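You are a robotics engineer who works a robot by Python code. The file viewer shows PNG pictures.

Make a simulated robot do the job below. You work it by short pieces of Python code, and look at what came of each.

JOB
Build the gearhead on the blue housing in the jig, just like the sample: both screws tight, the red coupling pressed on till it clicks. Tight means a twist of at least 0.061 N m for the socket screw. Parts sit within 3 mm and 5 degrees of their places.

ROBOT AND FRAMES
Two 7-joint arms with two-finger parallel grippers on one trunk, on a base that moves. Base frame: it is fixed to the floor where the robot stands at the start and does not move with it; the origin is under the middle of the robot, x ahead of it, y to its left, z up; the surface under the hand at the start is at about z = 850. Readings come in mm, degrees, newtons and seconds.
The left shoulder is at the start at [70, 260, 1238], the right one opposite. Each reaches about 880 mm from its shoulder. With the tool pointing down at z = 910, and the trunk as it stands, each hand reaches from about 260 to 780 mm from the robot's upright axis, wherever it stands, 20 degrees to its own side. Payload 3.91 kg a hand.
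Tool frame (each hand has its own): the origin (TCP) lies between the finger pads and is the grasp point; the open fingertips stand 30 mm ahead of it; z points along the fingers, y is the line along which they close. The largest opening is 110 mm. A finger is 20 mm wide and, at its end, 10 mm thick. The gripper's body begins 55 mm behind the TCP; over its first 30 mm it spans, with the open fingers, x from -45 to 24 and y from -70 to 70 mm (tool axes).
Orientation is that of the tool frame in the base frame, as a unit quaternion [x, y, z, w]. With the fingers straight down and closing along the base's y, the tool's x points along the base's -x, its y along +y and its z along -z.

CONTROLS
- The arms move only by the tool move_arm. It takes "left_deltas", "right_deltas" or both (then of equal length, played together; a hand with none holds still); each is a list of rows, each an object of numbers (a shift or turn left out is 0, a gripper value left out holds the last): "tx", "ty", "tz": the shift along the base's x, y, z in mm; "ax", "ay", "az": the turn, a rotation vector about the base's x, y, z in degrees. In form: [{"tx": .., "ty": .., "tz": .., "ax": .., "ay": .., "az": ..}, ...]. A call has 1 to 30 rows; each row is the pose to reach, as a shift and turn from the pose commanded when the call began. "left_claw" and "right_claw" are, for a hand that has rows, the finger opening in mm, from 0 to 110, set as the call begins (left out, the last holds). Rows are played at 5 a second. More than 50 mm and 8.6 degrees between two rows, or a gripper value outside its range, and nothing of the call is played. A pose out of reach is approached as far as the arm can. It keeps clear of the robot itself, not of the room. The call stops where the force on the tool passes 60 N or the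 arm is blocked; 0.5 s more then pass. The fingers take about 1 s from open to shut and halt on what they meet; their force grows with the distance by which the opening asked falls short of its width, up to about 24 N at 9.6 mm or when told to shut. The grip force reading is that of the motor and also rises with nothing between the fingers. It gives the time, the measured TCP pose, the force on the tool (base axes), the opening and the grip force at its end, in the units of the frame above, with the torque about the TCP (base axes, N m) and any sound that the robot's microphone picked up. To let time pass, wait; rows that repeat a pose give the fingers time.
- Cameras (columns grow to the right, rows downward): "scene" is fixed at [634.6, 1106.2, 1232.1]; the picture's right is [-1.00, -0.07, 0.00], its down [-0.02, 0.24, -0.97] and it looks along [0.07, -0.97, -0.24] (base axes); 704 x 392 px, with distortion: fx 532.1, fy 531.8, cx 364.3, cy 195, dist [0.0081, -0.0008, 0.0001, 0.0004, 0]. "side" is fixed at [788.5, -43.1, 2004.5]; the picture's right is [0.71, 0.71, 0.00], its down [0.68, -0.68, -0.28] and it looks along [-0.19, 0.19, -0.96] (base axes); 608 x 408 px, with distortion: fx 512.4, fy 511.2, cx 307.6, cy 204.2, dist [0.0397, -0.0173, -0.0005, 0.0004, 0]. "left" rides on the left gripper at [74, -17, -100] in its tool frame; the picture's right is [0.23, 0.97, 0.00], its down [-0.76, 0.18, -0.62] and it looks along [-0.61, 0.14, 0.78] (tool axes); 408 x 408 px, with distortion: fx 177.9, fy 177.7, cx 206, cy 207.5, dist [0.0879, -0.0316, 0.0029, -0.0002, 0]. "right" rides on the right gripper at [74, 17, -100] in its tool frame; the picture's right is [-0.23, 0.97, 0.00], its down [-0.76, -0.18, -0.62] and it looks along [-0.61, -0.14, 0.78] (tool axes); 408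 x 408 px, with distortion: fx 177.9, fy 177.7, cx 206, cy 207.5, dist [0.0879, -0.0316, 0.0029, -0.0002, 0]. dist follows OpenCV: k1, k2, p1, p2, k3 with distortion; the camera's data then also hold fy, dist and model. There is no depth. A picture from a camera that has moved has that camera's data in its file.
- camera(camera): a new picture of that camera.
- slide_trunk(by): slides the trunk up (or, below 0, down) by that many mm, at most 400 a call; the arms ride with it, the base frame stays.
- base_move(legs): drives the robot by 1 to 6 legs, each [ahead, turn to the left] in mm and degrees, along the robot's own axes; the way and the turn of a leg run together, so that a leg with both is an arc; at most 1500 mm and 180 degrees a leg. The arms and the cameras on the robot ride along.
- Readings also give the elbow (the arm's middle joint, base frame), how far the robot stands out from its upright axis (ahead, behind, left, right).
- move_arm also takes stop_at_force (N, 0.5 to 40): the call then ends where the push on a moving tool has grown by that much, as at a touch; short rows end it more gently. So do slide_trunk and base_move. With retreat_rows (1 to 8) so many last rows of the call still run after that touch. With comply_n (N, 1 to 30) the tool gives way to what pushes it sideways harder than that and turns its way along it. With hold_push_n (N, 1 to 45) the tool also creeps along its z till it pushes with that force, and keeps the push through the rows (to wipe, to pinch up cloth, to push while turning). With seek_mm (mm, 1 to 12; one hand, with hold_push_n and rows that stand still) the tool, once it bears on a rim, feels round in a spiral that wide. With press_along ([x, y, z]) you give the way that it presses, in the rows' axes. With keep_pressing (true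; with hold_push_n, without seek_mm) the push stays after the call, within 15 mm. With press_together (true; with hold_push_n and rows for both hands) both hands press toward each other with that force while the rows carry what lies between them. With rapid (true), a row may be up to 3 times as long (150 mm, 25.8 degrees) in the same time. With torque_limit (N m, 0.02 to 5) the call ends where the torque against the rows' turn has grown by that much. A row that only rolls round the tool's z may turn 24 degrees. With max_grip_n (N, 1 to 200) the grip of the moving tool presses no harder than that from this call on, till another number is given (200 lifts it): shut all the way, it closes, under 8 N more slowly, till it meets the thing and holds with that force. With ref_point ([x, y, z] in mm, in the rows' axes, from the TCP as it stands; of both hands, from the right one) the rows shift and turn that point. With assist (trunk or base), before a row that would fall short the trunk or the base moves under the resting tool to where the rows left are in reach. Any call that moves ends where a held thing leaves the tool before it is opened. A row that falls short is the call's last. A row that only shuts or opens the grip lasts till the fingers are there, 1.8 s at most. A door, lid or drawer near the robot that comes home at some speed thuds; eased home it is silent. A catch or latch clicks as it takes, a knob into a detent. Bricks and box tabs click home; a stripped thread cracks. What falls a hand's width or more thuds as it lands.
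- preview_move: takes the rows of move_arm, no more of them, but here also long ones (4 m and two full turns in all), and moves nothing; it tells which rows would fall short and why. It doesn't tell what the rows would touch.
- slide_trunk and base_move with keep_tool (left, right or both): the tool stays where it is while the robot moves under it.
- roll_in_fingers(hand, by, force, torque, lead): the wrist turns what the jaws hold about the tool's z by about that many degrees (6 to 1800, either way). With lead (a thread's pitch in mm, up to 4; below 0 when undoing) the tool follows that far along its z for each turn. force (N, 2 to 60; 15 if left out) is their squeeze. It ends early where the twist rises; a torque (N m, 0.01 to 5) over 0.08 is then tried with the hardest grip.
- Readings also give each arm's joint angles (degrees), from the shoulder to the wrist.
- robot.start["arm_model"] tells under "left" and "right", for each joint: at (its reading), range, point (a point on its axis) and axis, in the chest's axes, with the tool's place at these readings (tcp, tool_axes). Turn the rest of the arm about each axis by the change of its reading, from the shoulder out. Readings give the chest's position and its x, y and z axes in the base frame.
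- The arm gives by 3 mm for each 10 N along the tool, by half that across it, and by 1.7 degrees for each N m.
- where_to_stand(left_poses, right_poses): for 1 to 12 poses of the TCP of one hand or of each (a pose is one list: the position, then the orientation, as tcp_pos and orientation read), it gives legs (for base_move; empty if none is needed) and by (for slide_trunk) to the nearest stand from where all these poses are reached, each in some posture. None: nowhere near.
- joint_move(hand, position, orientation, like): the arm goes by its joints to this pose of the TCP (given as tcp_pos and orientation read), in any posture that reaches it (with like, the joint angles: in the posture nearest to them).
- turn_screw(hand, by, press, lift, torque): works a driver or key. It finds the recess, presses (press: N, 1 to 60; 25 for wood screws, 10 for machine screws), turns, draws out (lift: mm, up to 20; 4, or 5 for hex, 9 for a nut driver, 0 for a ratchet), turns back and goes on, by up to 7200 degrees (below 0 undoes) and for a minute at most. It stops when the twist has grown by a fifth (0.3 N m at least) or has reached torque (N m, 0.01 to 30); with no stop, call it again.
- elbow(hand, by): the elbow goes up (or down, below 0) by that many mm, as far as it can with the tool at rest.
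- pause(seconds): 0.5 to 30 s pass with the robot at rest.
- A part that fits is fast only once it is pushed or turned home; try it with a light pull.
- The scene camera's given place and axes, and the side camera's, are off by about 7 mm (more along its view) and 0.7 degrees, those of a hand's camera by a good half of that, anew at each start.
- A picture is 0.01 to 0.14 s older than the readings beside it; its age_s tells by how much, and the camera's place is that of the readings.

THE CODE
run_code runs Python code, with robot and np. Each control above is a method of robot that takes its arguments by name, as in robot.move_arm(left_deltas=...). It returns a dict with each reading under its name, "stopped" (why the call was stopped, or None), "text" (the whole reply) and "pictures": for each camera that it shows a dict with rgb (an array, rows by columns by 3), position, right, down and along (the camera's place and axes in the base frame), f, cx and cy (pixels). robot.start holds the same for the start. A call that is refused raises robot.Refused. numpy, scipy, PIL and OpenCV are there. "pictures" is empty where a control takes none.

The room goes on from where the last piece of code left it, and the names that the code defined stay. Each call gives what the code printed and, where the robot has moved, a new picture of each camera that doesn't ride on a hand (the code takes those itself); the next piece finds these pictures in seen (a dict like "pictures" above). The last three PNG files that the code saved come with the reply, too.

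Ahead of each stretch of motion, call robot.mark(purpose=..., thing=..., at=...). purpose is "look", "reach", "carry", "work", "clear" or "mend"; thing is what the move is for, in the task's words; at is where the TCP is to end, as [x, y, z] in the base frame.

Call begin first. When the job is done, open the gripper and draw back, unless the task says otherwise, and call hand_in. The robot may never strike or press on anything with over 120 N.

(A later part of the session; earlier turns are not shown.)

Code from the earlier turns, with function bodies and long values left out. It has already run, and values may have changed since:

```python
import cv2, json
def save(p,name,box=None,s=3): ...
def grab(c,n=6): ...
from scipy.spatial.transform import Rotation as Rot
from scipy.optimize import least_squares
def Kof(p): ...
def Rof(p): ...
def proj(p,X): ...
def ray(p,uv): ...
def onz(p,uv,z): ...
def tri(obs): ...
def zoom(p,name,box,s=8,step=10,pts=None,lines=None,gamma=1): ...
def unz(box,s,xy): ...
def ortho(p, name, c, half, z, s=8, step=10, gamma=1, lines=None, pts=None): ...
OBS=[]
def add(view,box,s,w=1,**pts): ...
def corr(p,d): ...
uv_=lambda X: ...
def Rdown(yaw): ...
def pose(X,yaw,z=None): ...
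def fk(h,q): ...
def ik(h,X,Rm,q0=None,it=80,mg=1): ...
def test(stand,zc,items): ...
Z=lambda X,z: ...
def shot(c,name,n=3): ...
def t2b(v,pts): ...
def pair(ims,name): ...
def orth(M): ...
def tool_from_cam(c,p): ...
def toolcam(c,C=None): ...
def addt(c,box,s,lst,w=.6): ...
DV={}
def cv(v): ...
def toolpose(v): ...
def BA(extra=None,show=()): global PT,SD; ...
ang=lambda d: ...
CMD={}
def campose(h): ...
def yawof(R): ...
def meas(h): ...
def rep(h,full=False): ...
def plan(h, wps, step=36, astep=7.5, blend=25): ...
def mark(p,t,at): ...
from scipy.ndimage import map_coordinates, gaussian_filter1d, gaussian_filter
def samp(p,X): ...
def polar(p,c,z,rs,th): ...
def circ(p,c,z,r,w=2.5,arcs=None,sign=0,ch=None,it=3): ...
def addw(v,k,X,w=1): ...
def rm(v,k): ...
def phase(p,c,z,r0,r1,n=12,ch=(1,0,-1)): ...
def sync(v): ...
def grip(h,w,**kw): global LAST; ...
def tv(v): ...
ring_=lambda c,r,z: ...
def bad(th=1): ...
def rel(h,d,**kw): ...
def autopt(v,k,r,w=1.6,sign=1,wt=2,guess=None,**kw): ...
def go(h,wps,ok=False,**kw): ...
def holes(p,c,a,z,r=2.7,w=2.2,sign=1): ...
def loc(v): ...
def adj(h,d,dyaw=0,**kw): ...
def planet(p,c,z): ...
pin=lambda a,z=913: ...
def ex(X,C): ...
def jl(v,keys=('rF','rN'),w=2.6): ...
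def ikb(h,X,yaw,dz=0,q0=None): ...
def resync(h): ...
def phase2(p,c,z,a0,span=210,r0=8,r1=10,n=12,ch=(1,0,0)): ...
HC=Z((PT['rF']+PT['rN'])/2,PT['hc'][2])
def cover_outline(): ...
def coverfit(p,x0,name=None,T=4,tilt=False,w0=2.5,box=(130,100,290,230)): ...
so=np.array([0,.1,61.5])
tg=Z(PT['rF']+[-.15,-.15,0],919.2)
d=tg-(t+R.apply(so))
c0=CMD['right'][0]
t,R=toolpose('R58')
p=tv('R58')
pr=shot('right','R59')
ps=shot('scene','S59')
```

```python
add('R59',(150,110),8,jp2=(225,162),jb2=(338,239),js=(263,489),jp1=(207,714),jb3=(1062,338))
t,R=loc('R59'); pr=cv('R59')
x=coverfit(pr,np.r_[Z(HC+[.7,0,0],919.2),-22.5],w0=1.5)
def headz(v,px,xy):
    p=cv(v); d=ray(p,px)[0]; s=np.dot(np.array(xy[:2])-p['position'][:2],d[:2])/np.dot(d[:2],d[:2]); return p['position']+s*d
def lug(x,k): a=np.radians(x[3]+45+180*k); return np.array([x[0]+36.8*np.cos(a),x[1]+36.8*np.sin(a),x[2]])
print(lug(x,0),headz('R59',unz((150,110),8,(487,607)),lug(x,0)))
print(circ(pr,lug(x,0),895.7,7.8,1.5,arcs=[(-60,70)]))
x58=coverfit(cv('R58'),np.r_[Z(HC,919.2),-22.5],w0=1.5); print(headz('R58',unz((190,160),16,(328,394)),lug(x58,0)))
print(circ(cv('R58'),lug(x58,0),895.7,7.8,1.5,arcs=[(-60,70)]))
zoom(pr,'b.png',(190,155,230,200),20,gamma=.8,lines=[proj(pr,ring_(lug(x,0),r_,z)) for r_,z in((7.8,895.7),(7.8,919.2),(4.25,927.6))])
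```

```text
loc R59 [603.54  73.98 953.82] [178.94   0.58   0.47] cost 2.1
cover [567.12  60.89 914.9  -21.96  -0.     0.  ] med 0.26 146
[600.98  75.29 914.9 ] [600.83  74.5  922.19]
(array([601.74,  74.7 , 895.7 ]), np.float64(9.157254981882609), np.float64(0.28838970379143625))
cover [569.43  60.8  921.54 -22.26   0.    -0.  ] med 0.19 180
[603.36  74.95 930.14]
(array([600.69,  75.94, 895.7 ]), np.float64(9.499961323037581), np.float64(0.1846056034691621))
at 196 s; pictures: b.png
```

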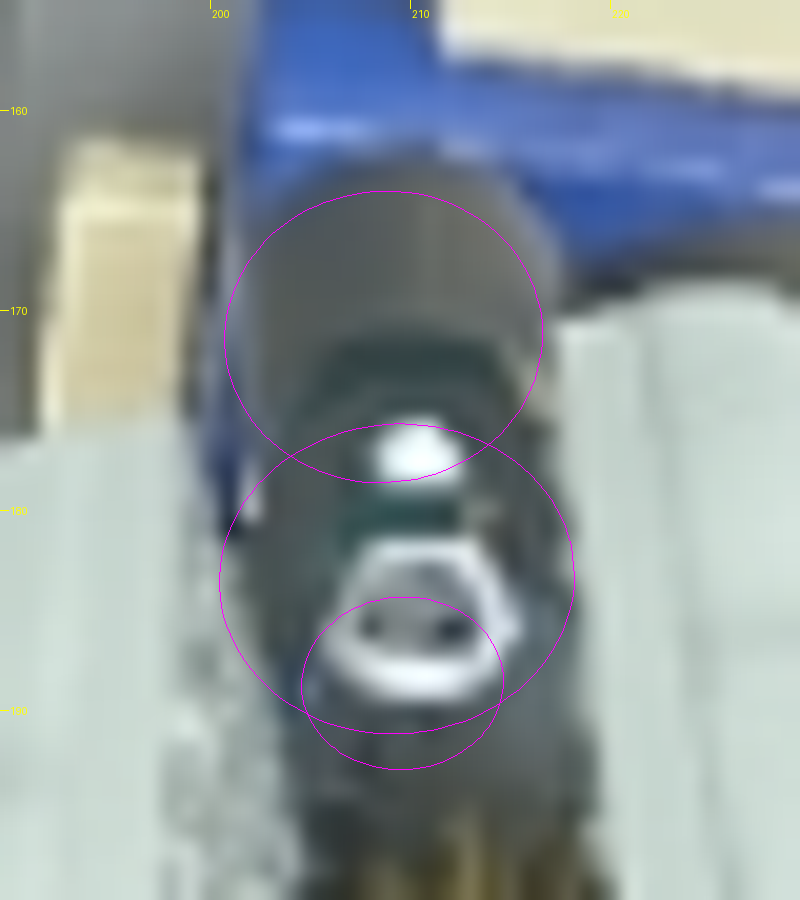

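```python
def lugc(v,c0,arcs,z=895.7,r=7.8):
    p=cv(v); c=np.array(c0[:2],float); th=np.radians(np.arange(arcs[0],arcs[1],3.))
    for w in(2.5,1.5,1):
        rs=np.arange(r-w,r+w,.05); I=polar(p,c,z,rs,th); g=np.gradient(I[...,2]-I[...,0],axis=1)
        e=rs[np.argmax(gaussian_filter1d(g,3,axis=1),1)]; Q=c+np.c_[np.cos(th),np.sin(th)]*e[:,None]
        c=least_squares(lambda x:np.linalg.norm(Q-x,axis=1)-r,c,loss='cauchy',f_scale=.2).x
    return c
for v,px in(('R58',unz((190,160),16,(328,394))),('R59',unz((190,155),20,(418,620)))):
    c=lugc(v,PT['rF'],(-55,30)); print(v,c,headz(v,px,c))
go('right',[(CMD['right'][0]+[0,0,1],Rot.from_euler('ZYX',[178.9,.3,.25],degrees=True)*Rdown(0))],ref_point=[0,0,-29])
LAST=robot.roll_in_fingers(hand='right',by=1800,force=15,lead=0.8,torque=0.1); resync('right'); rep('right')
pr=shot('right','R60')
zoom(pr,'a.png',(130,90,290,240),7,gamma=.7,pts=proj(pr,[PT[k] for k in('d1t','d2t','jp1','jp2','jb1','jb2','jb3','js','rN')]))
ps=shot('scene','S60'); zoom(ps,'c.png',(395,195,455,255),15)
```

```text
R58 [602.22  75.23] [602.2   75.15 928.19]
R59 [602.93  73.84] [602.98  74.09 926.06]
cmd [603.06  74.41 954.68] [178.9    0.3    0.25] | cam [603.82  73.61 954.7 ] [178.87   0.09  -0.06] | tcp [603.7  73.4 954.3] [178.85   0.23  -0.  ]
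  t 196.8 F [0.8, -0.5, -0.5] None T [0.01, -0.03, -0.01] w 14.0 gf 0.1 q [102.1, -9.4, -110.8, 96.7, -66.0, 9.1, -14.8] stopped: None
  > right joints allow a turn about the tool's z of: [190.0, -170.0]
  > stops so far: 1, the hardest at 82 N
cmd [604.01  74.37 954.56] [139.67   0.19  -0.31] | cam [604.11  74.73 954.92] [139.64   0.15  -0.35] | tcp [603.9  74.  954.2] [139.76   0.28  -0.23]
  t 232.9 F [-0.1, 0.0, 0.3] [-0.07, -0.04, 0.19] T [-0.01, 0.0, 0.0] w 14.3 gf 0.2 q [95.4, -7.7, -101.8, 95.1, -76.8, 3.8, 21.2] stopped: the twist at the wrist rose to the torque asked for
  > stops so far: 1, the hardest at 82 N
  > fingers rolled: 813.0
  > strokes: 7
  > stopped: the twist at the wrist rose to the torque asked for
at 233 s; pictures: scene, side, a.png, c.png
```

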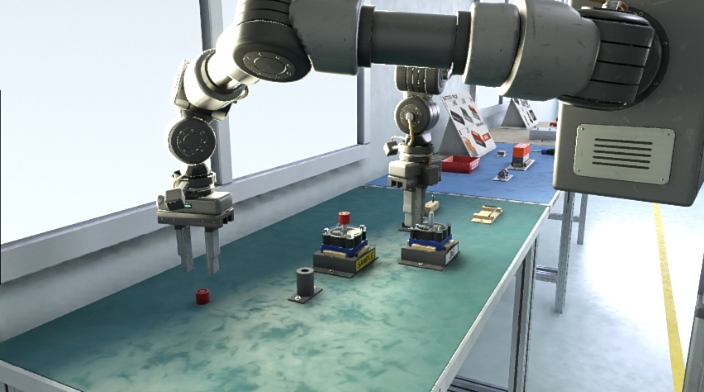

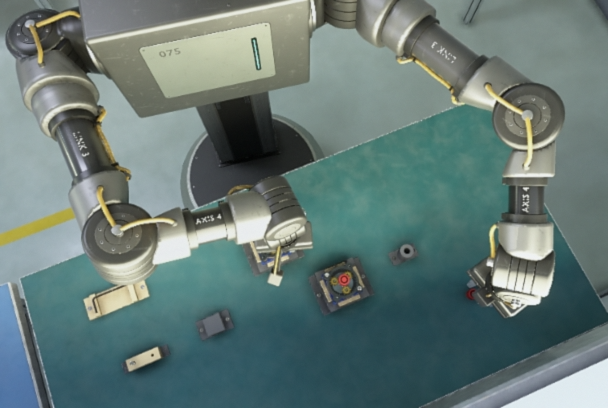

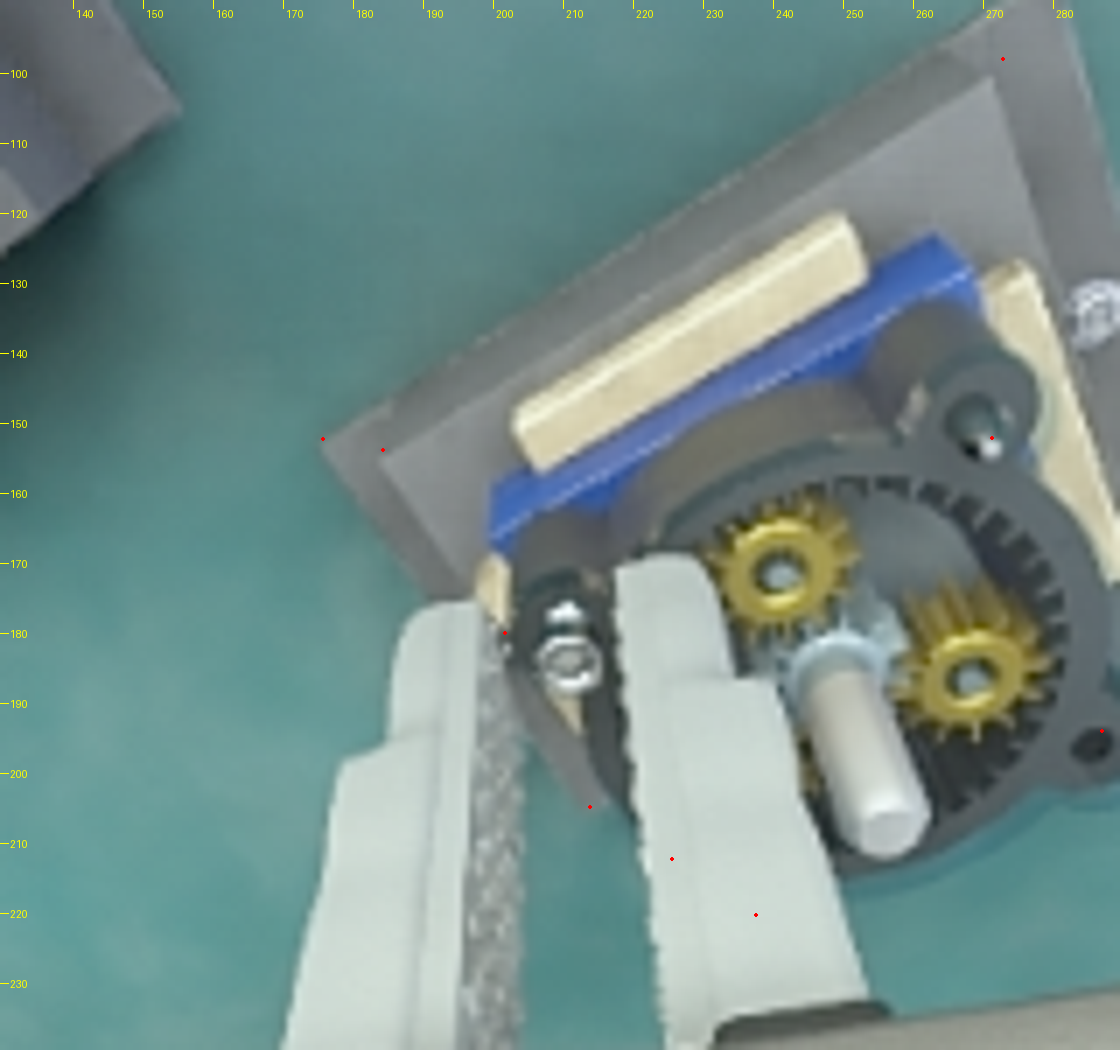

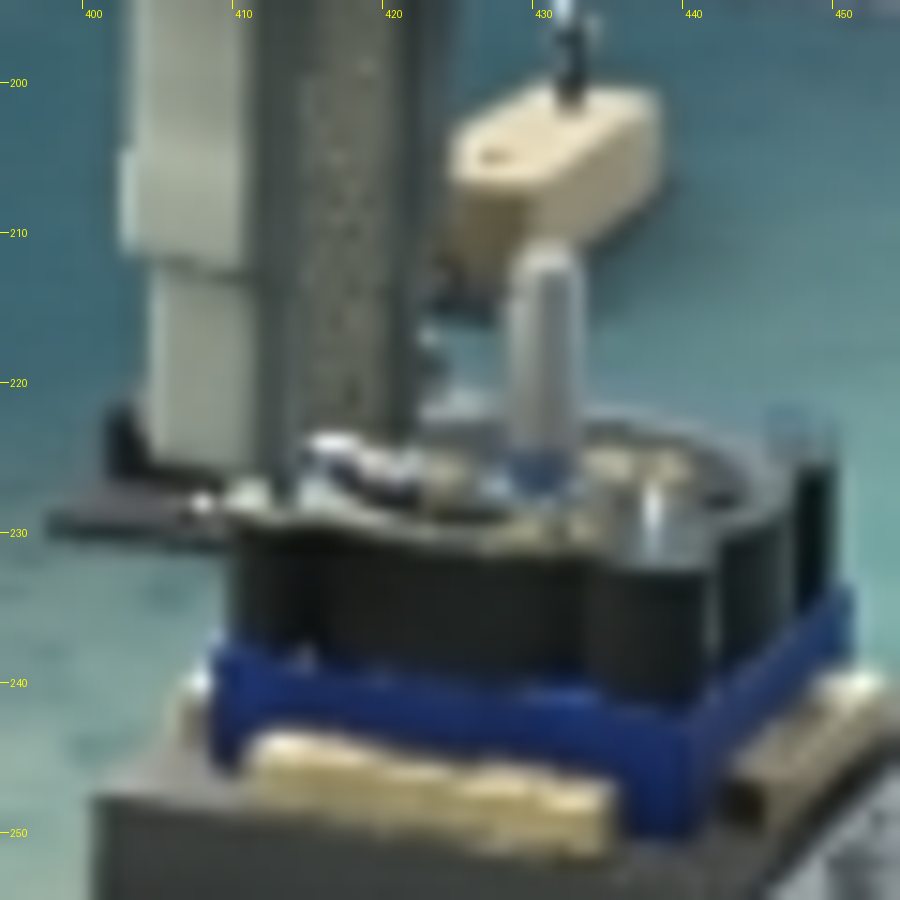

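```python
p=tv('R60'); hz=onz(p,unz((130,90),7,(568,663)),924.25-954.6); print('head in tool',hz)
c=lugc('R60',PT['rF'],(-90,-10)); print(c,headz('R60',unz((130,90),7,(568,663)),c))
def tq(n=6,h='right'):
    global LAST
    T=[LAST[h+'_wrist_torque']];Fm=[]
    for i in range(n):
        LAST=robot.pause(seconds=0.5); T.append(LAST[h+'_wrist_torque']); Fm.append(LAST[h+'_mean force'])
    T=np.array(T); print('Tz',T[:,2],'mean',np.round(T.mean(0),3).tolist(),'F',np.mean(Fm,0)); return T
R=CMD['right'][1]; d=R.apply([-hz[0],hz[1]+.3,0])
rel('right',Z(d*.7,-1.6),claw=0,hold=4)
adj('right',[0,0,0],-16,astep=2,torque_limit=0.13,ok=True)
tq(7)
```

```text
head in tool [  1.21  -0.12 -30.35]
[602.98  75.62] [603.3   75.88 924.17]
cmd [603.28  74.82 952.96] [139.67   0.19  -0.31] | cam [603.2   73.37 954.67] [139.79   0.26  -0.34] | tcp [603.6  75.1 953.3] [139.76   0.35  -0.37]
  t 234.0 F [0.5, -0.4, 1.3] [0.48, 0.07, 1.3] T [0.01, 0.0, 0.01] w 6.9 gf 24.1 q [96.4, -7.8, -103.2, 95.5, -75.2, 4.5, 21.8] stopped: None
  > right joints allow a turn about the tool's z of: [150.0, -210.0]
  > stops so far: 1, the hardest at 82 N
cmd [603.28  74.82 952.96] [123.67   0.19  -0.31] | cam [602.22  74.1  953.24] [123.6    0.49  -0.54] | tcp [603.2  75.6 953.1] [123.54   0.65  -0.48]
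  t 237.5 F [1.5, -0.4, 2.2] None T [-0.03, -0.06, 0.08] w 7.4 gf 24.4 q [99.6, -8.7, -107.6, 96.7, -70.0, 6.5, 39.9] stopped: None
  > right joints allow a turn about the tool's z of: [130.0, -220.0]
  > stops so far: 1, the hardest at 82 N
Tz [0.08 0.02 0.06 0.05 0.02 0.04 0.03 0.04] mean [0.005, -0.06, 0.042] F [2.07 0.34 2.92]
at 241 s; pictures: scene, side
```

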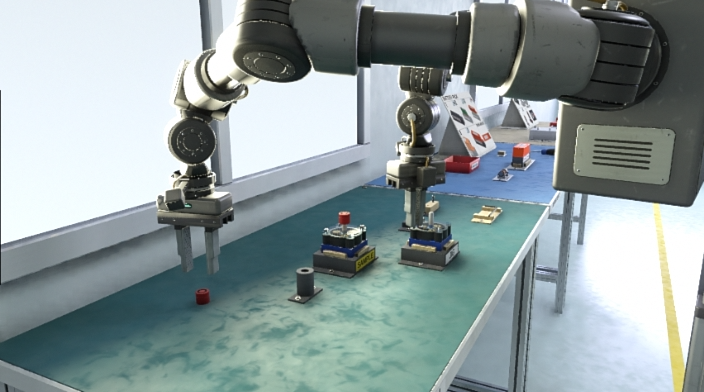

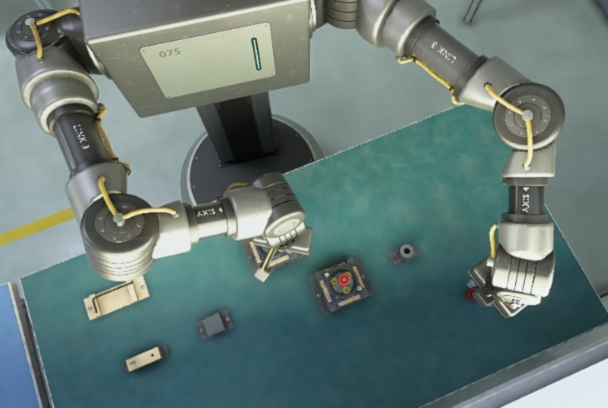

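```python
p0=shot('right','R61')
T=[]
for i in range(6):
    LAST=robot.move_arm(right_deltas=[{'az':-5}]); T.append(LAST['right_wrist_torque'][2]); print(LAST['time'],LAST['right_wrist_torque'],LAST['right_ft_force'],LAST['right_grip_width'],[l for l in LAST['text'].split('\n') if 'sound' in l or 'heard' in l])
CMD['right'][1]=Rot.from_euler('z',-30,degrees=True)*CMD['right'][1]; rep('right'); print(np.mean(T))
p1=shot('right','R62')
ims=[]
for v in('R60','R61','R62'):
    t,R=toolpose(v); ims.append(ortho(cv(v),None,t+R.apply([-.5,-.3,29]),7,924.2,32,step=0))
pair(ims,'a.png')
```

```text
241.6 [0.01, -0.03, 0.07] [-0.9, -0.3, 1.7] 7.4 []
242.1 [0.01, -0.04, 0.05] [2.9, 1.1, 3.3] 7.4 []
242.7 [0.03, -0.09, 0.05] [2.2, 1.4, 2.1] 7.3 []
243.2 [0.04, -0.07, 0.03] [1.8, 1.9, 1.8] 7.3 []
244.0 [0.03, -0.02, 0.05] [1.4, 1.1, 2.9] 7.2 []
244.7 [0.05, -0.02, -0.02] [2.9, 2.9, 3.6] 6.9 []
cmd [603.28  74.82 952.96] [93.67  0.19 -0.31] | cam [603.3   74.86 952.46] [93.35  0.23 -0.84] | tcp [603.9  75.2 953.7] [93.32  0.27 -0.88]
  t 244.7 F [2.9, 2.9, 3.6] None T [0.05, -0.02, -0.02] w 6.9 gf 24.2 q [99.3, -8.6, -107.2, 96.8, -70.4, 6.1, 70.1] stopped: None
  > right joints allow a turn about the tool's z of: [100.0, -240.0]
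  > stops so far: 1, the hardest at 82 N
0.03833333333333334
at 245 s; pictures: scene, side, a.png
```

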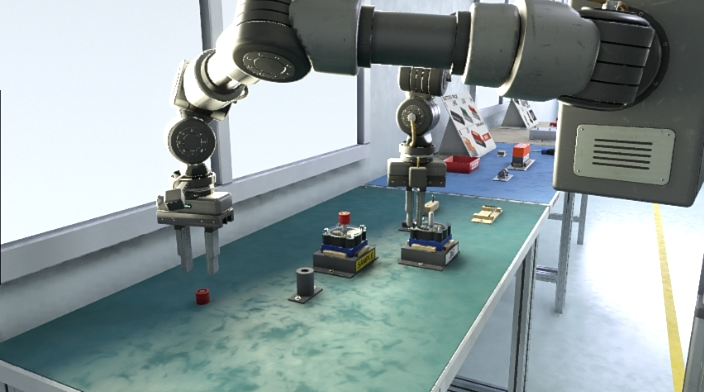

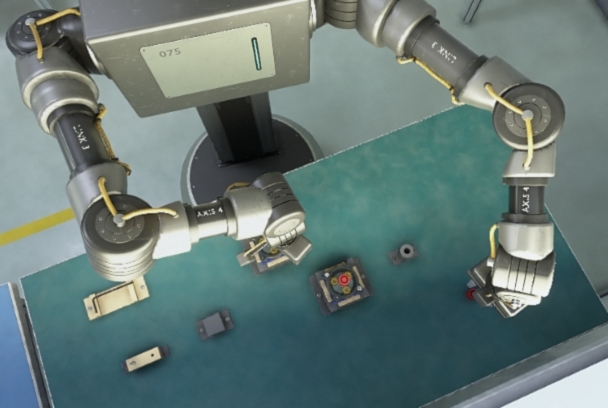

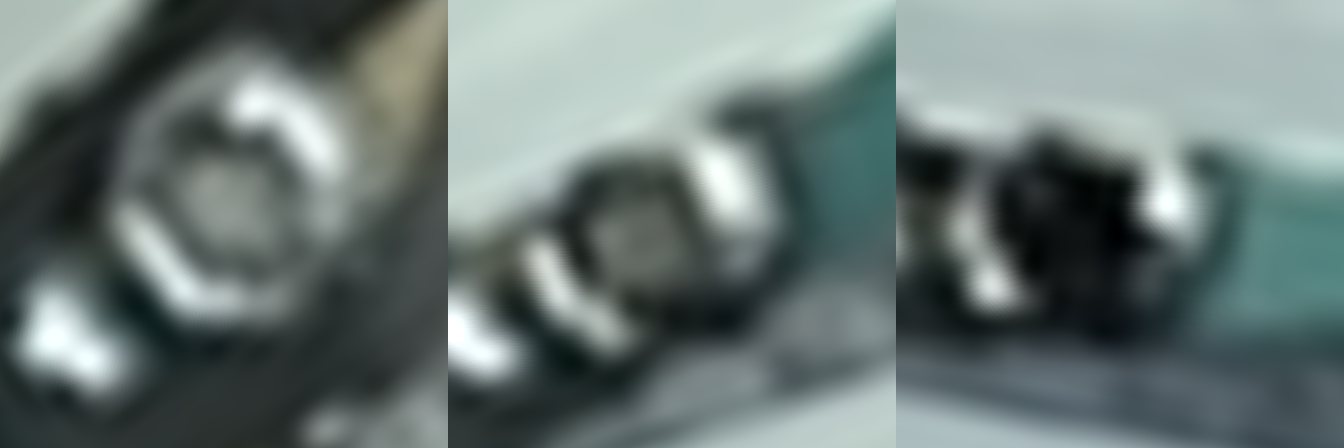

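```python
for i in range(5):
    LAST=robot.move_arm(right_deltas=[{'az':-3.5}]); print(LAST['time'],LAST['right_wrist_torque'],LAST['right_ft_force'],LAST['right_grip_width'],[l for l in LAST['text'].split('\n') if 'sound' in l or 'heard' in l])
    CMD['right'][1]=Rot.from_euler('z',-3.5,degrees=True)*CMD['right'][1]
    if LAST['right_wrist_torque'][2]>=0.09: break
tq(6); rep('right')
```

```text
245.4 [0.04, -0.07, 0.0] [1.2, 1.4, -0.1] 6.8 []
246.0 [0.06, -0.05, 0.06] [1.6, 1.3, 1.9] 6.8 []
246.4 [0.02, -0.04, 0.07] [2.1, 0.6, 0.3] 6.8 []
247.1 [-0.02, -0.03, 0.06] [1.8, 0.0, 0.2] 6.8 []
247.7 [-0.03, -0.05, 0.08] [3.2, -0.1, 0.1] 6.8 []
Tz [0.08 0.02 0.03 0.02 0.05 0.03 0.01] mean [-0.014, -0.06, 0.034] F [ 2.63 -0.07  0.69]
cmd [603.28  74.82 952.96] [76.17  0.19 -0.31] | cam [602.96  73.31 953.55] [75.81  0.34 -0.61] | tcp [604.3  74.9 953.6] [75.87  0.42 -0.54]
  t 250.8 F [3.3, 0.7, 0.9] [2.86, -0.17, 0.55] T [-0.04, -0.07, 0.01] w 6.8 gf 24.0 q [99.0, -8.9, -106.9, 96.1, -71.2, 6.3, 87.2] stopped: None
  > stops so far: 1, the hardest at 82 N
at 251 s; pictures: scene, side
```

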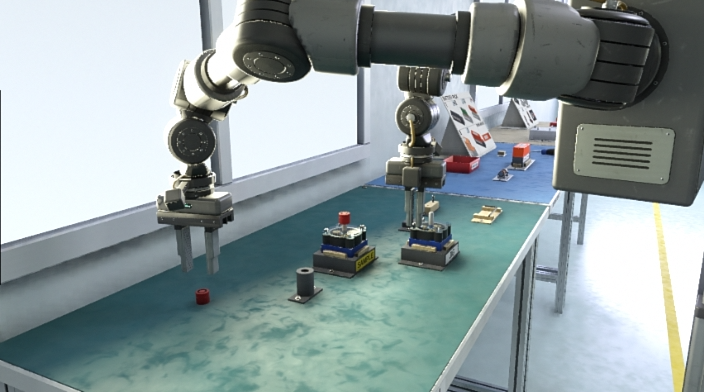

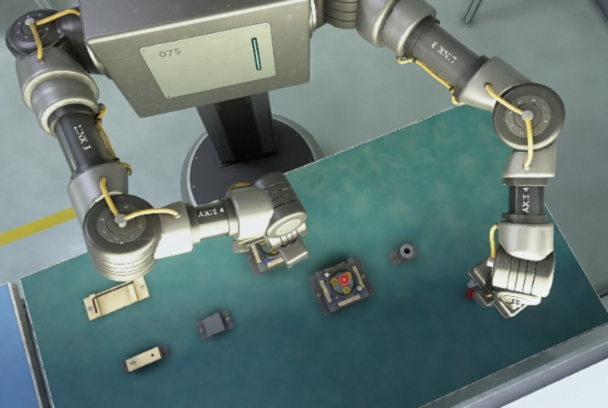

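```python
for i in range(6):
    LAST=robot.move_arm(right_deltas=[{'az':-3.5}]); print(LAST['time'],LAST['right_wrist_torque'],LAST['right_ft_force'],LAST['right_grip_width'],LAST['right_gripper_force'],[l for l in LAST['text'].split('\n') if 'sound' in l or 'heard' in l])
    CMD['right'][1]=Rot.from_euler('z',-3.5,degrees=True)*CMD['right'][1]
    if LAST['right_grip_width']>=7.3: break
rep('right')
```

```text
251.4 [-0.02, -0.09, 0.09] [1.8, -0.4, 1.8] 7.0 23.9 []
252.0 [-0.05, -0.08, 0.1] [2.2, -0.2, 1.6] 7.1 24.3 []
252.5 [0.03, -0.08, 0.08] [2.1, 1.1, 1.5] 7.2 23.9 []
253.1 [-0.03, -0.05, 0.09] [2.6, -0.8, 1.3] 7.1 24.1 []
253.7 [-0.01, -0.09, 0.11] [1.4, -0.7, 0.9] 7.2 24.1 []
254.3 [0.03, -0.05, 0.07] [2.2, -0.6, 0.4] 7.2 23.6 []
cmd [603.28  74.82 952.96] [55.17  0.19 -0.31] | cam [604.48  75.62 954.1 ] [54.87  0.33 -0.73] | tcp [602.5  75.3 952.9] [54.77  0.37 -0.71]
  t 254.3 F [2.2, -0.6, 0.4] None T [0.03, -0.05, 0.07] w 7.2 gf 23.6 q [99.6, -9.2, -107.8, 96.2, -70.4, 6.8, 108.4] stopped: None
  > right joints allow a turn about the tool's z of: [60.0, -230.0]
  > stops so far: 1, the hardest at 82 N
at 254 s; pictures: scene, side
```

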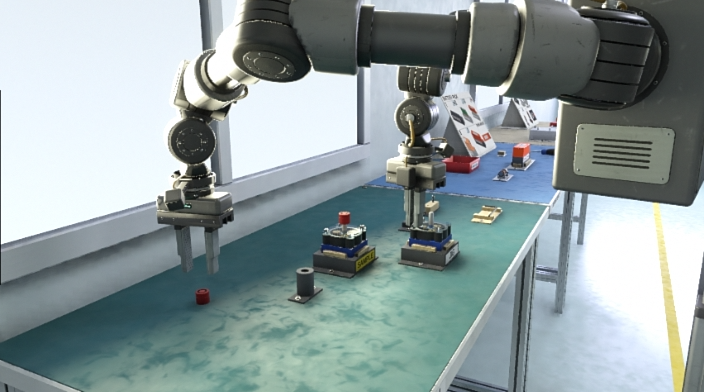

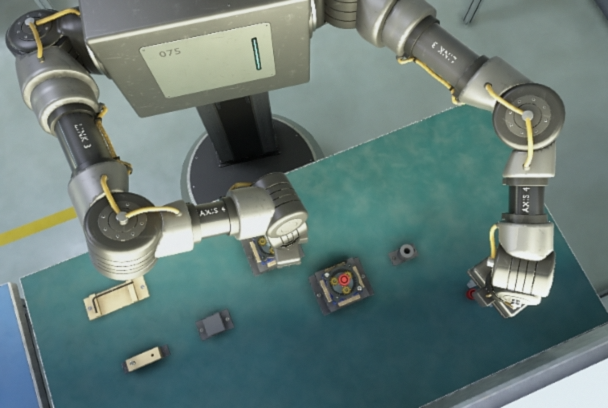

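```python
mark('clear','socket screw',Z(PT['rF'],995))
go('right',[(CMD['right'][0]+[0,0,40],55)],claw=20,pre=2,step=24)
pr=shot('right','R63'); zoom(pr,'a.png',(130,50,290,210),7,gamma=.8,pts=proj(pr,[PT[k] for k in('d1t','d2t','jp1','jp2','jb1','jb2','jb3','jb4','js','rN')]+[Z(PT['rF'],924.3)]))
mark('reach','socket screw',Z(PT['s1'],914))
go('right',[([580,-100,1000],120),([550,-280,985],176),(Z(PT['s1']+[-.8,1,0],962),-180),(Z(PT['s1']+[-.8,1,0],946),-180)],blend=20,astep=8)
rel('right',[0,0,-18],step=6,stop_at_force=6)
pr=shot('right','R64'); zoom(pr,'b.png',(130,125,270,225),9,pts=proj(pr,[PT[k] for k in('s1','bk1','bk2','bk3','bk4','bs')]))
```

```text
cmd [603.28  74.82 992.96] [55.  0.  0.] | cam [604.05  74.15 991.79] [54.79  0.17 -0.05] | tcp [602.   74.4 992.2] [54.77  0.26  0.  ]
  t 256.3 F [0.0, 0.4, -0.2] None T [0.05, 0.01, -0.01] w 20.5 gf 0.1 q [106.1, -8.7, -107.7, 98.1, -68.1, 13.0, 110.3] stopped: None
  > right joints allow a turn about the tool's z of: [60.0, -230.0]
  > stops so far: 1, the hardest at 82 N
cmd [ 541.6  -316.67  946.  ] [-180.    0.    0.] | cam [ 542.73 -316.43  946.6 ] [179.77  -0.08  -0.31] | tcp [ 542.  -316.3  945.4] [179.77   0.11  -0.34]
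  t 260.3 F [-0.7, 0.4, -0.2] None T [-0.03, 0.01, -0.02] w 20.5 gf 0.1 q [103.7, 31.3, -125.3, 84.9, -62.7, 14.3, -68.2] stopped: None
  > right joints allow a turn about the tool's z of: [240.0, -110.0]
  > stops so far: 1, the hardest at 82 N
cmd [ 541.6  -316.67  928.  ] [-180.    0.    0.] | cam [ 542.08 -316.77  927.96] [179.65   0.04  -0.36] | tcp [ 541.4 -317.6  926.7] [179.77   0.11  -0.34]
  t 261.7 F [-0.3, 0.0, -0.3] None T [-0.01, -0.01, -0.01] w 20.5 gf 0.1 q [101.6, 31.2, -125.6, 84.0, -61.4, 13.1, -68.6] stopped: None
  > right joints allow a turn about the tool's z of: [250.0, -110.0]
  > stops so far: 1, the hardest at 82 N
at 262 s; pictures: scene, side, a.png, b.png
```

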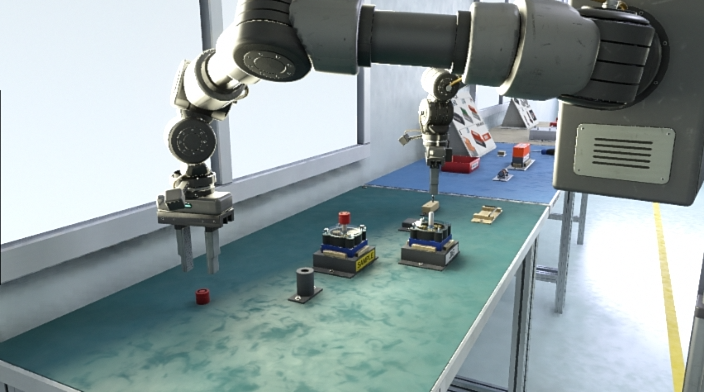

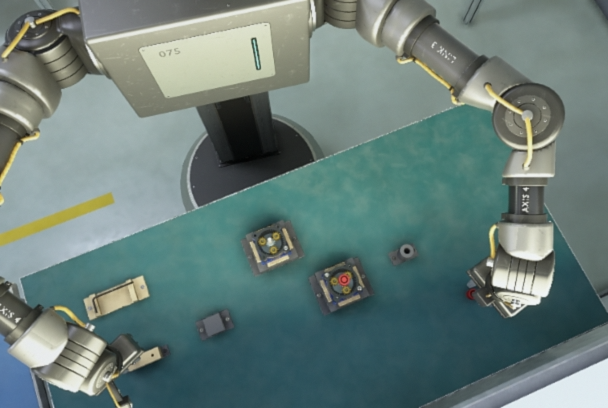

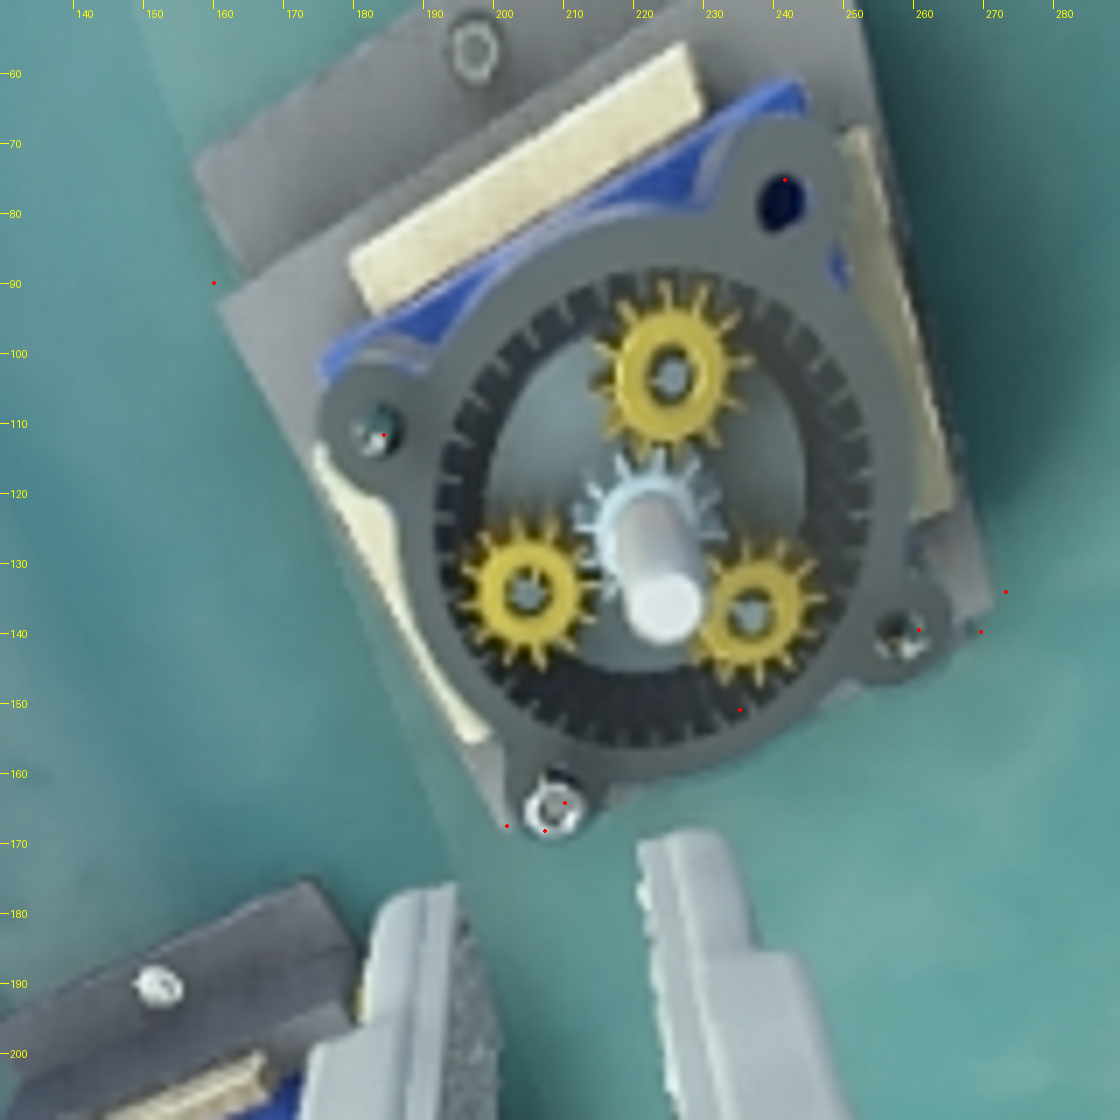

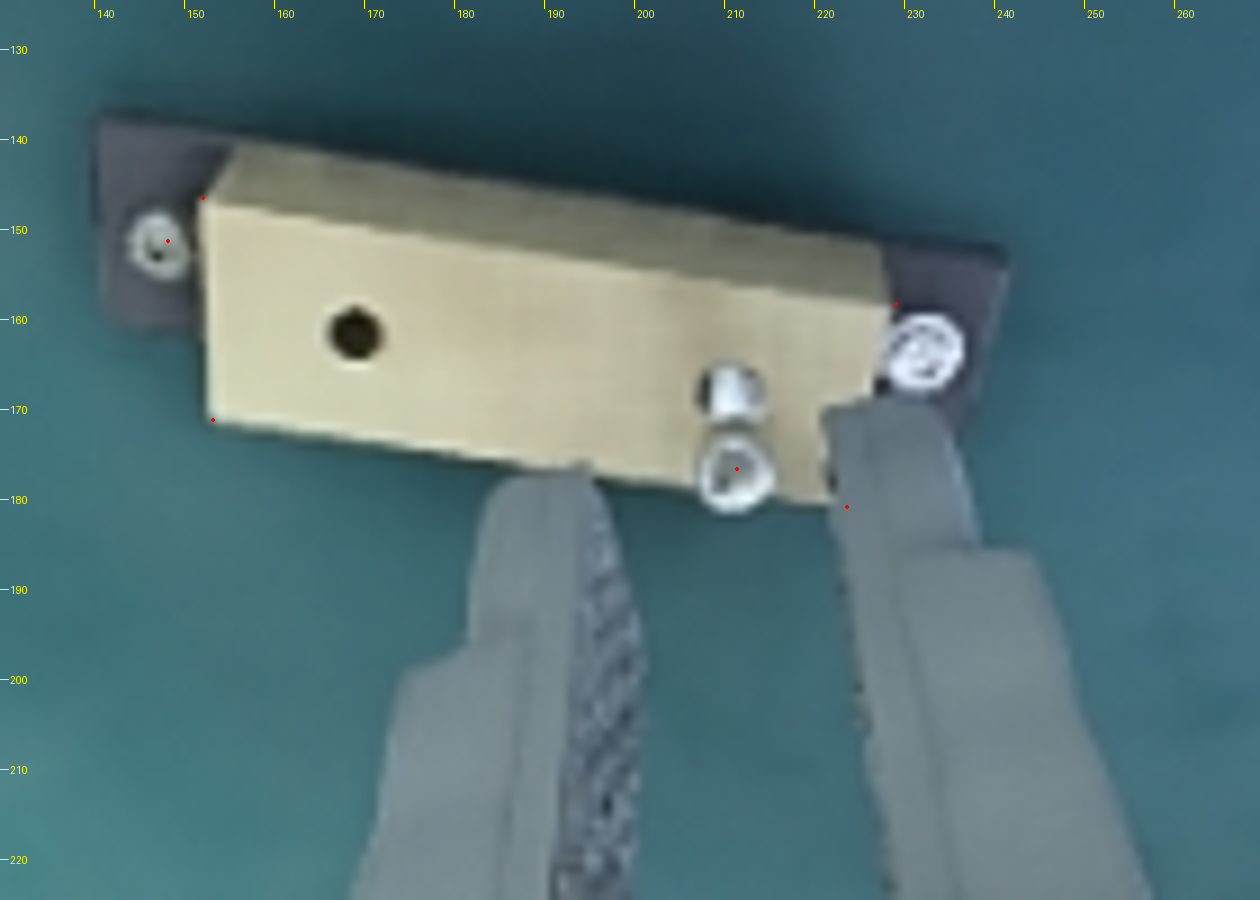

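```python
add('R64',(130,125),9,s1=(733,474),bs=(159,246),bk4=(198,199),bk1=(207,421),bk3=(891,307))
t,R=loc('R64'); d=PT['s1']-(t+R.apply([0,-.3,26.8])); print(d)
go('right',[(CMD['right'][0]+d*[.8,.6,1],Rot.from_euler('ZYX',[180,0,.15],degrees=True)*Rdown(0))],step=5,stop_at_force=6)
pr=shot('right','R65'); X,r_,e=circ(tv('R65'),[0,0],-26.8,3.9,1.8); print(X,r_,e); assert np.linalg.norm(X[:2])<2
rel('right',[-X[0]*.5,-(X[1]+.3)*.6,0],claw=0,hold=4,max_grip_n=20); assert 5<LAST['right_grip_width']<10
add('R63',(130,50),7,jb3=(216,306),jb1=(996,606),jb2=(503,826),w=.7); loc('R63'); print(circ(cv('R63'),PT['rN'],915.2,2.7,2.5,sign=1))
mark('carry','socket screw',Z(PT['rN'],957))
aim=PT['rN']+[-1,0,0]
go('right',[(Z(CMD['right'][0],990),-180),([530,-60,1020],-180),(Z(aim,1018),-180),(Z(aim,1003),-180)],blend=18,step=32)
rel('right',[0,0,-12],step=5,stop_at_force=4)
pr=shot('right','R66'); p=tv('R66'); zoom(p,'b.png',(190,150,230,200),14,lines=[proj(p,ring_([0,-.3],4.25,-26.8)),proj(p,ring_([0,-.3],2.5,-61.8))])
zoom(pr,'a.png',(110,60,270,210),7,gamma=.8,pts=proj(pr,[PT[k] for k in('d1t','d2t','jp1','jp2','jb1','jb2','jb3','jb4','js','rN')]))
ps=shot('scene','S66'); t,R=toolpose('R66'); zoom(ps,'c.png',(402,195,462,240),17,lines=[proj(ps,ring_(PT['rN'],2.5,z)) for z in(919.2,t[2]-61.5)])
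```

```text
loc R64 [ 542.01 -317.24  927.32] [179.68   0.04  -0.33] cost 2.3
[  0.37  -0.89 -13.02]
cmd [ 541.9  -317.21  914.98] [-180.      0.      0.15] | cam [ 543.18 -318.07  914.84] [179.65   0.04  -0.3 ] | tcp [ 543.1 -317.8  915.1] [179.77   0.11  -0.34]
  t 262.8 F [0.6, -0.4, 0.4] None T [0.0, 0.01, 0.02] w 20.5 gf 0.0 q [100.2, 30.9, -125.7, 83.0, -60.4, 12.5, -69.0] stopped: None
  > right joints allow a turn about the tool's z of: [250.0, -110.0]
  > stops so far: 1, the hardest at 82 N
[  0.33   0.18 -26.8 ] 3.839540842712473 0.10545086579495155
cmd [ 541.73 -317.49  914.98] [-180.      0.      0.15] | cam [ 542.98 -317.97  915.58] [179.81   0.01  -0.31] | tcp [ 541.7 -316.6  915.2] [179.77   0.11  -0.34]
  t 264.6 F [-0.3, -0.8, 0.1] [0.36, 0.11, 0.38] T [-0.02, -0.01, 0.03] w 7.5 gf 18.5 q [100.2, 31.0, -125.7, 83.1, -60.5, 12.4, -69.0] stopped: None
  > right joints allow a turn about the tool's z of: [250.0, -110.0]
  > stops so far: 1, the hardest at 82 N
loc R63 [601.96  72.98 993.46] [54.79  0.21 -0.03] cost 5.8
(array([535.1 ,  46.72, 915.2 ]), np.float64(2.6377132732389046), np.float64(0.07817928450097233))
cmd [ 534.61   46.43 1003.  ] [-180.    0.    0.] | cam [ 534.61   47.25 1003.3 ] [179.77   0.02  -0.4 ] | tcp [ 534.3   46.  1001.7] [179.77   0.11  -0.34]
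  t 268.3 F [0.0, 0.1, -0.7] None T [-0.01, -0.01, 0.0] w 7.5 gf 19.0 q [107.1, -0.3, -105.1, 116.7, -68.6, 8.6, -5.2] stopped: None
  > right joints allow a turn about the tool's z of: [180.0, -170.0]
  > stops so far: 1, the hardest at 82 N
cmd [534.61  46.43 991.  ] [-180.    0.    0.] | cam [535.24  47.21 991.67] [179.82   0.11  -0.36] | tcp [535.3  46.8 990.3] [179.77   0.11  -0.34]
  t 269.6 F [0.0, 0.0, -0.3] None T [-0.02, 0.0, -0.04] w 7.5 gf 18.5 q [106.3, -0.7, -106.9, 116.4, -67.3, 7.1, -5.4] stopped: None
  > right joints allow a turn about the tool's z of: [180.0, -170.0]
  > stops so far: 1, the hardest at 82 N
at 270 s; pictures: scene, side, b.png, a.png, c.png
```

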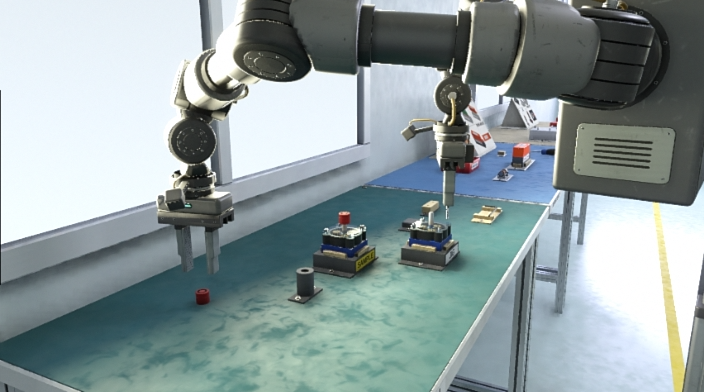

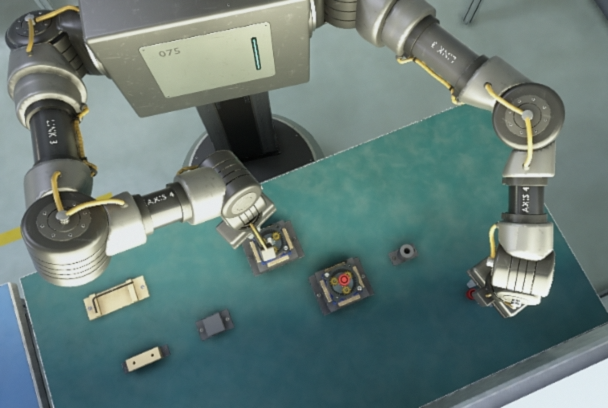

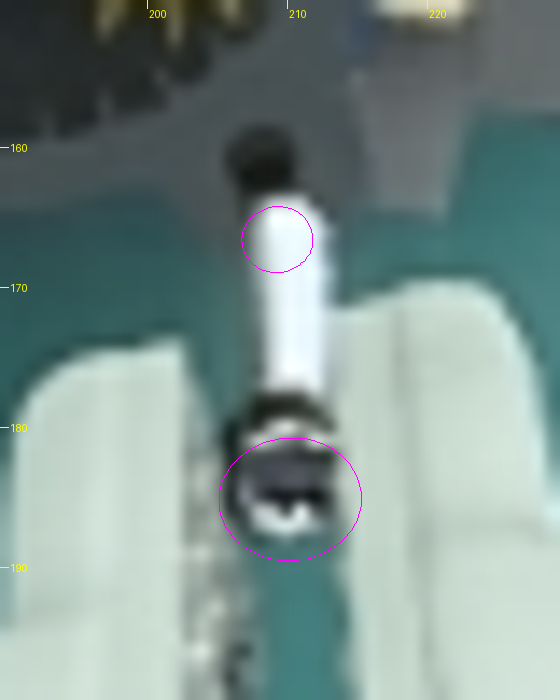

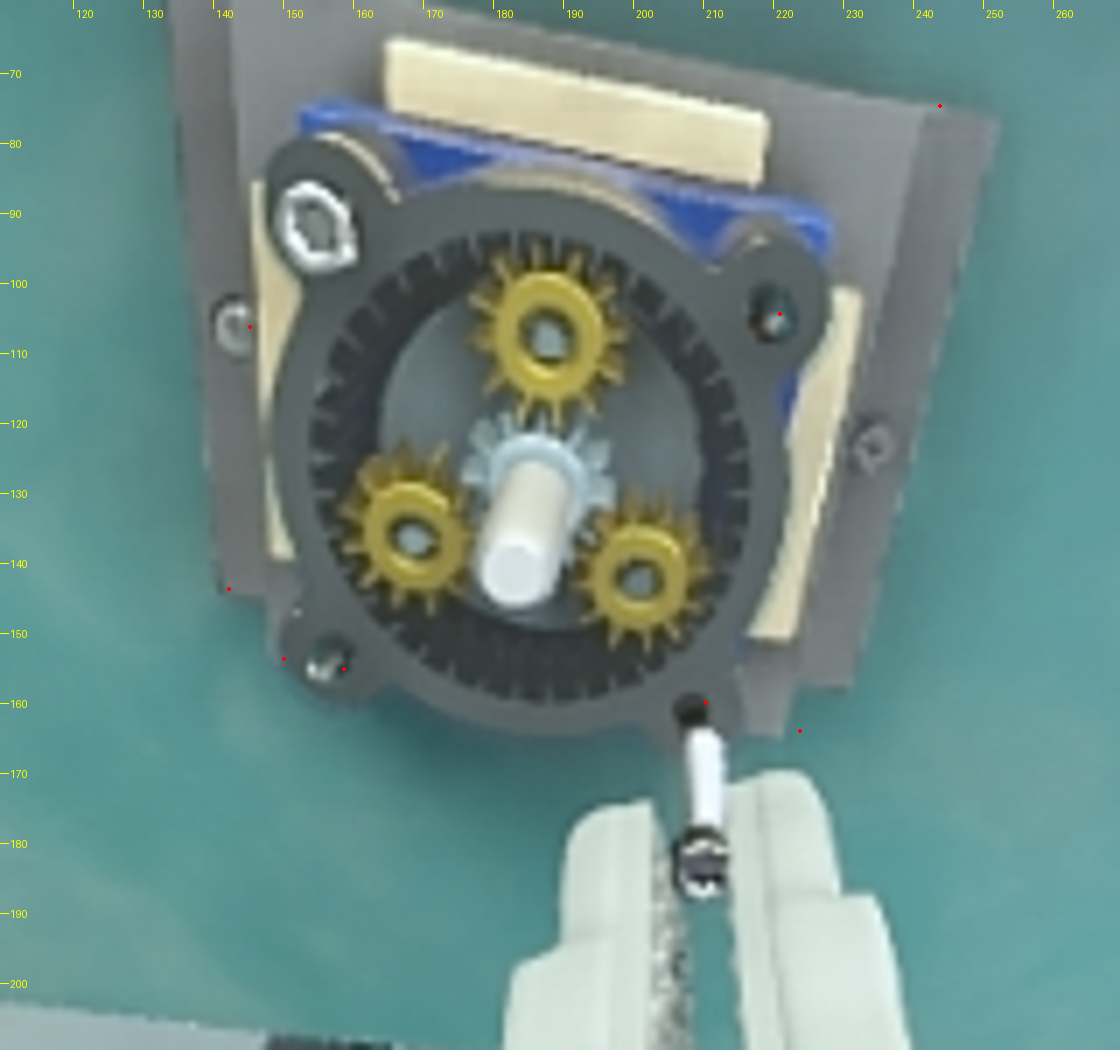

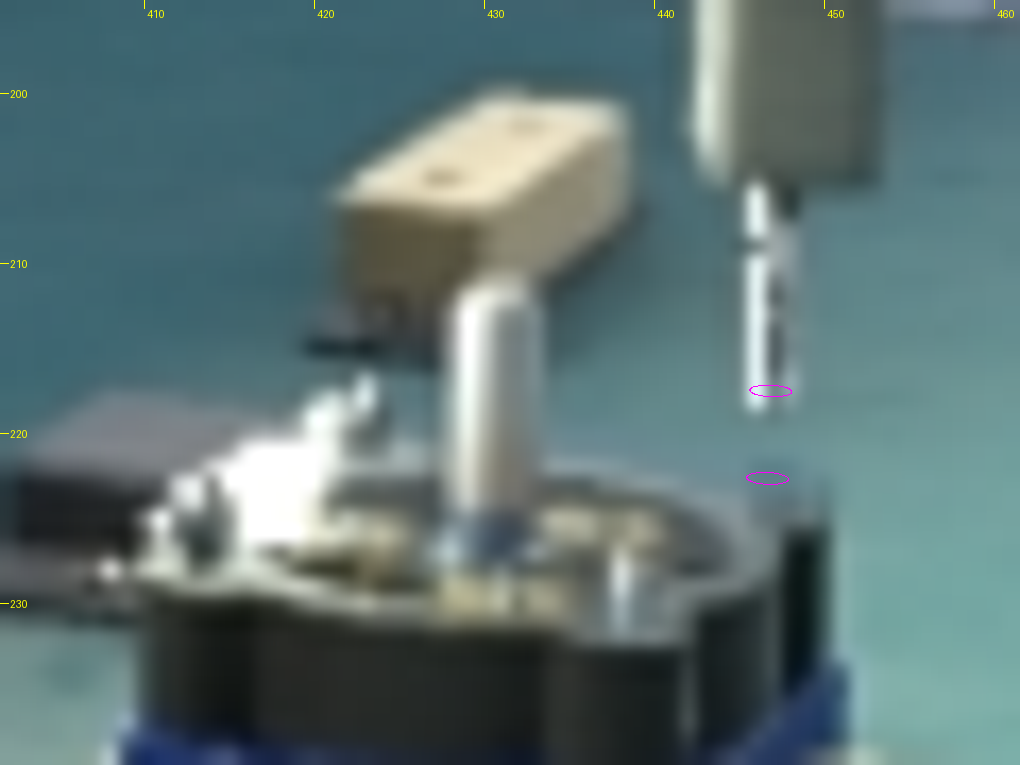

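```python
add('R66',(110,60),7,jb3=(924,106),jp1=(215,594),js=(235,327),jb4=(783,738))
t,R=loc('R66'); pr=cv('R66'); hN=circ(pr,PT['rN'],915.25,2.7,2,sign=1,arcs=[(-130,130)]); print(hN); hN=hN[0]
print(headz('R66',unz((110,60),7,(316,226)),hN+PT['rF']-PT['rN']))
so=np.array([.5,.45,62.8]); tg=Z(hN,919.2); d=tg-(t+R.apply(so)); print(d)
adj('right',Z(d,d[2]+2.5),0,step=2.5)
pr=shot('right','R67')
def track(vn,vo,keys,win=15):
    po,pn=cv(vo),cv(vn); L=[o for o in OBS if o[0]==vo and o[1] in keys]
    for o in L:
        X=onz(po,o[2],PT[o[1]][2]); A=np.array(ortho(po,None,X,7,X[2],5,step=0)); B=np.array(ortho(pn,None,X,12,X[2],5,step=0))
        m=cv2.matchTemplate(B,A,cv2.TM_CCOEFF_NORMED); i,j=np.unravel_index(m.argmax(),m.shape); print(o[1],m.max().round(2),(i-25)/5,(j-25)/5)
        if m.max()>.8: addw(vn,o[1],X+[(i-25)/5,(j-25)/5,0])
    return loc(vn)
t,R=track('R67','R66',('jb3','jp1','js','jb4')); pr=cv('R67'); d=tg-(t+R.apply(so)); print(d)
zoom(pr,'b.png',(190,150,230,200),14,gamma=.7,lines=[proj(pr,ring_(hN,2.7,915.25))])
ps=shot('scene','S67'); zoom(ps,'c.png',(430,200,462,235),20,lines=[proj(ps,ring_(hN,2.5,z)) for z in(919.2,)])
```

```text
loc R66 [534.73  44.97 990.52] [179.85   0.14  -0.31] cost 7.4
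(array([535.14,  46.55, 915.25]), np.float64(2.6318759621141132), np.float64(0.05391735774649398))
[602.95  74.62 919.59]
[-0.24  1.69 -8.52]
cmd [534.37  48.12 984.98] [-180.    0.    0.] | cam [535.16  48.28 985.42] [179.76  -0.01  -0.36] | tcp [533.5  48.2 986.2] [179.77   0.11  -0.34]
  t 270.5 F [0.0, -0.6, 0.0] None T [-0.03, 0.0, 0.02] w 7.5 gf 19.1 q [105.6, -1.1, -107.2, 116.4, -67.3, 6.4, -5.1] stopped: None
  > right joints allow a turn about the tool's z of: [180.0, -170.0]
  > stops so far: 1, the hardest at 82 N
jb3 0.96 1.0 1.4
jp1 0.98 1.6 1.2
js 0.95 0.8 1.6
jb4 0.9 2.2 1.6
loc R67 [534.12  46.88 985.9 ] [179.78  -0.04  -0.32] cost 5.0
[ 0.56 -0.23 -3.9 ]
at 270 s; pictures: scene, side, b.png, c.png
```

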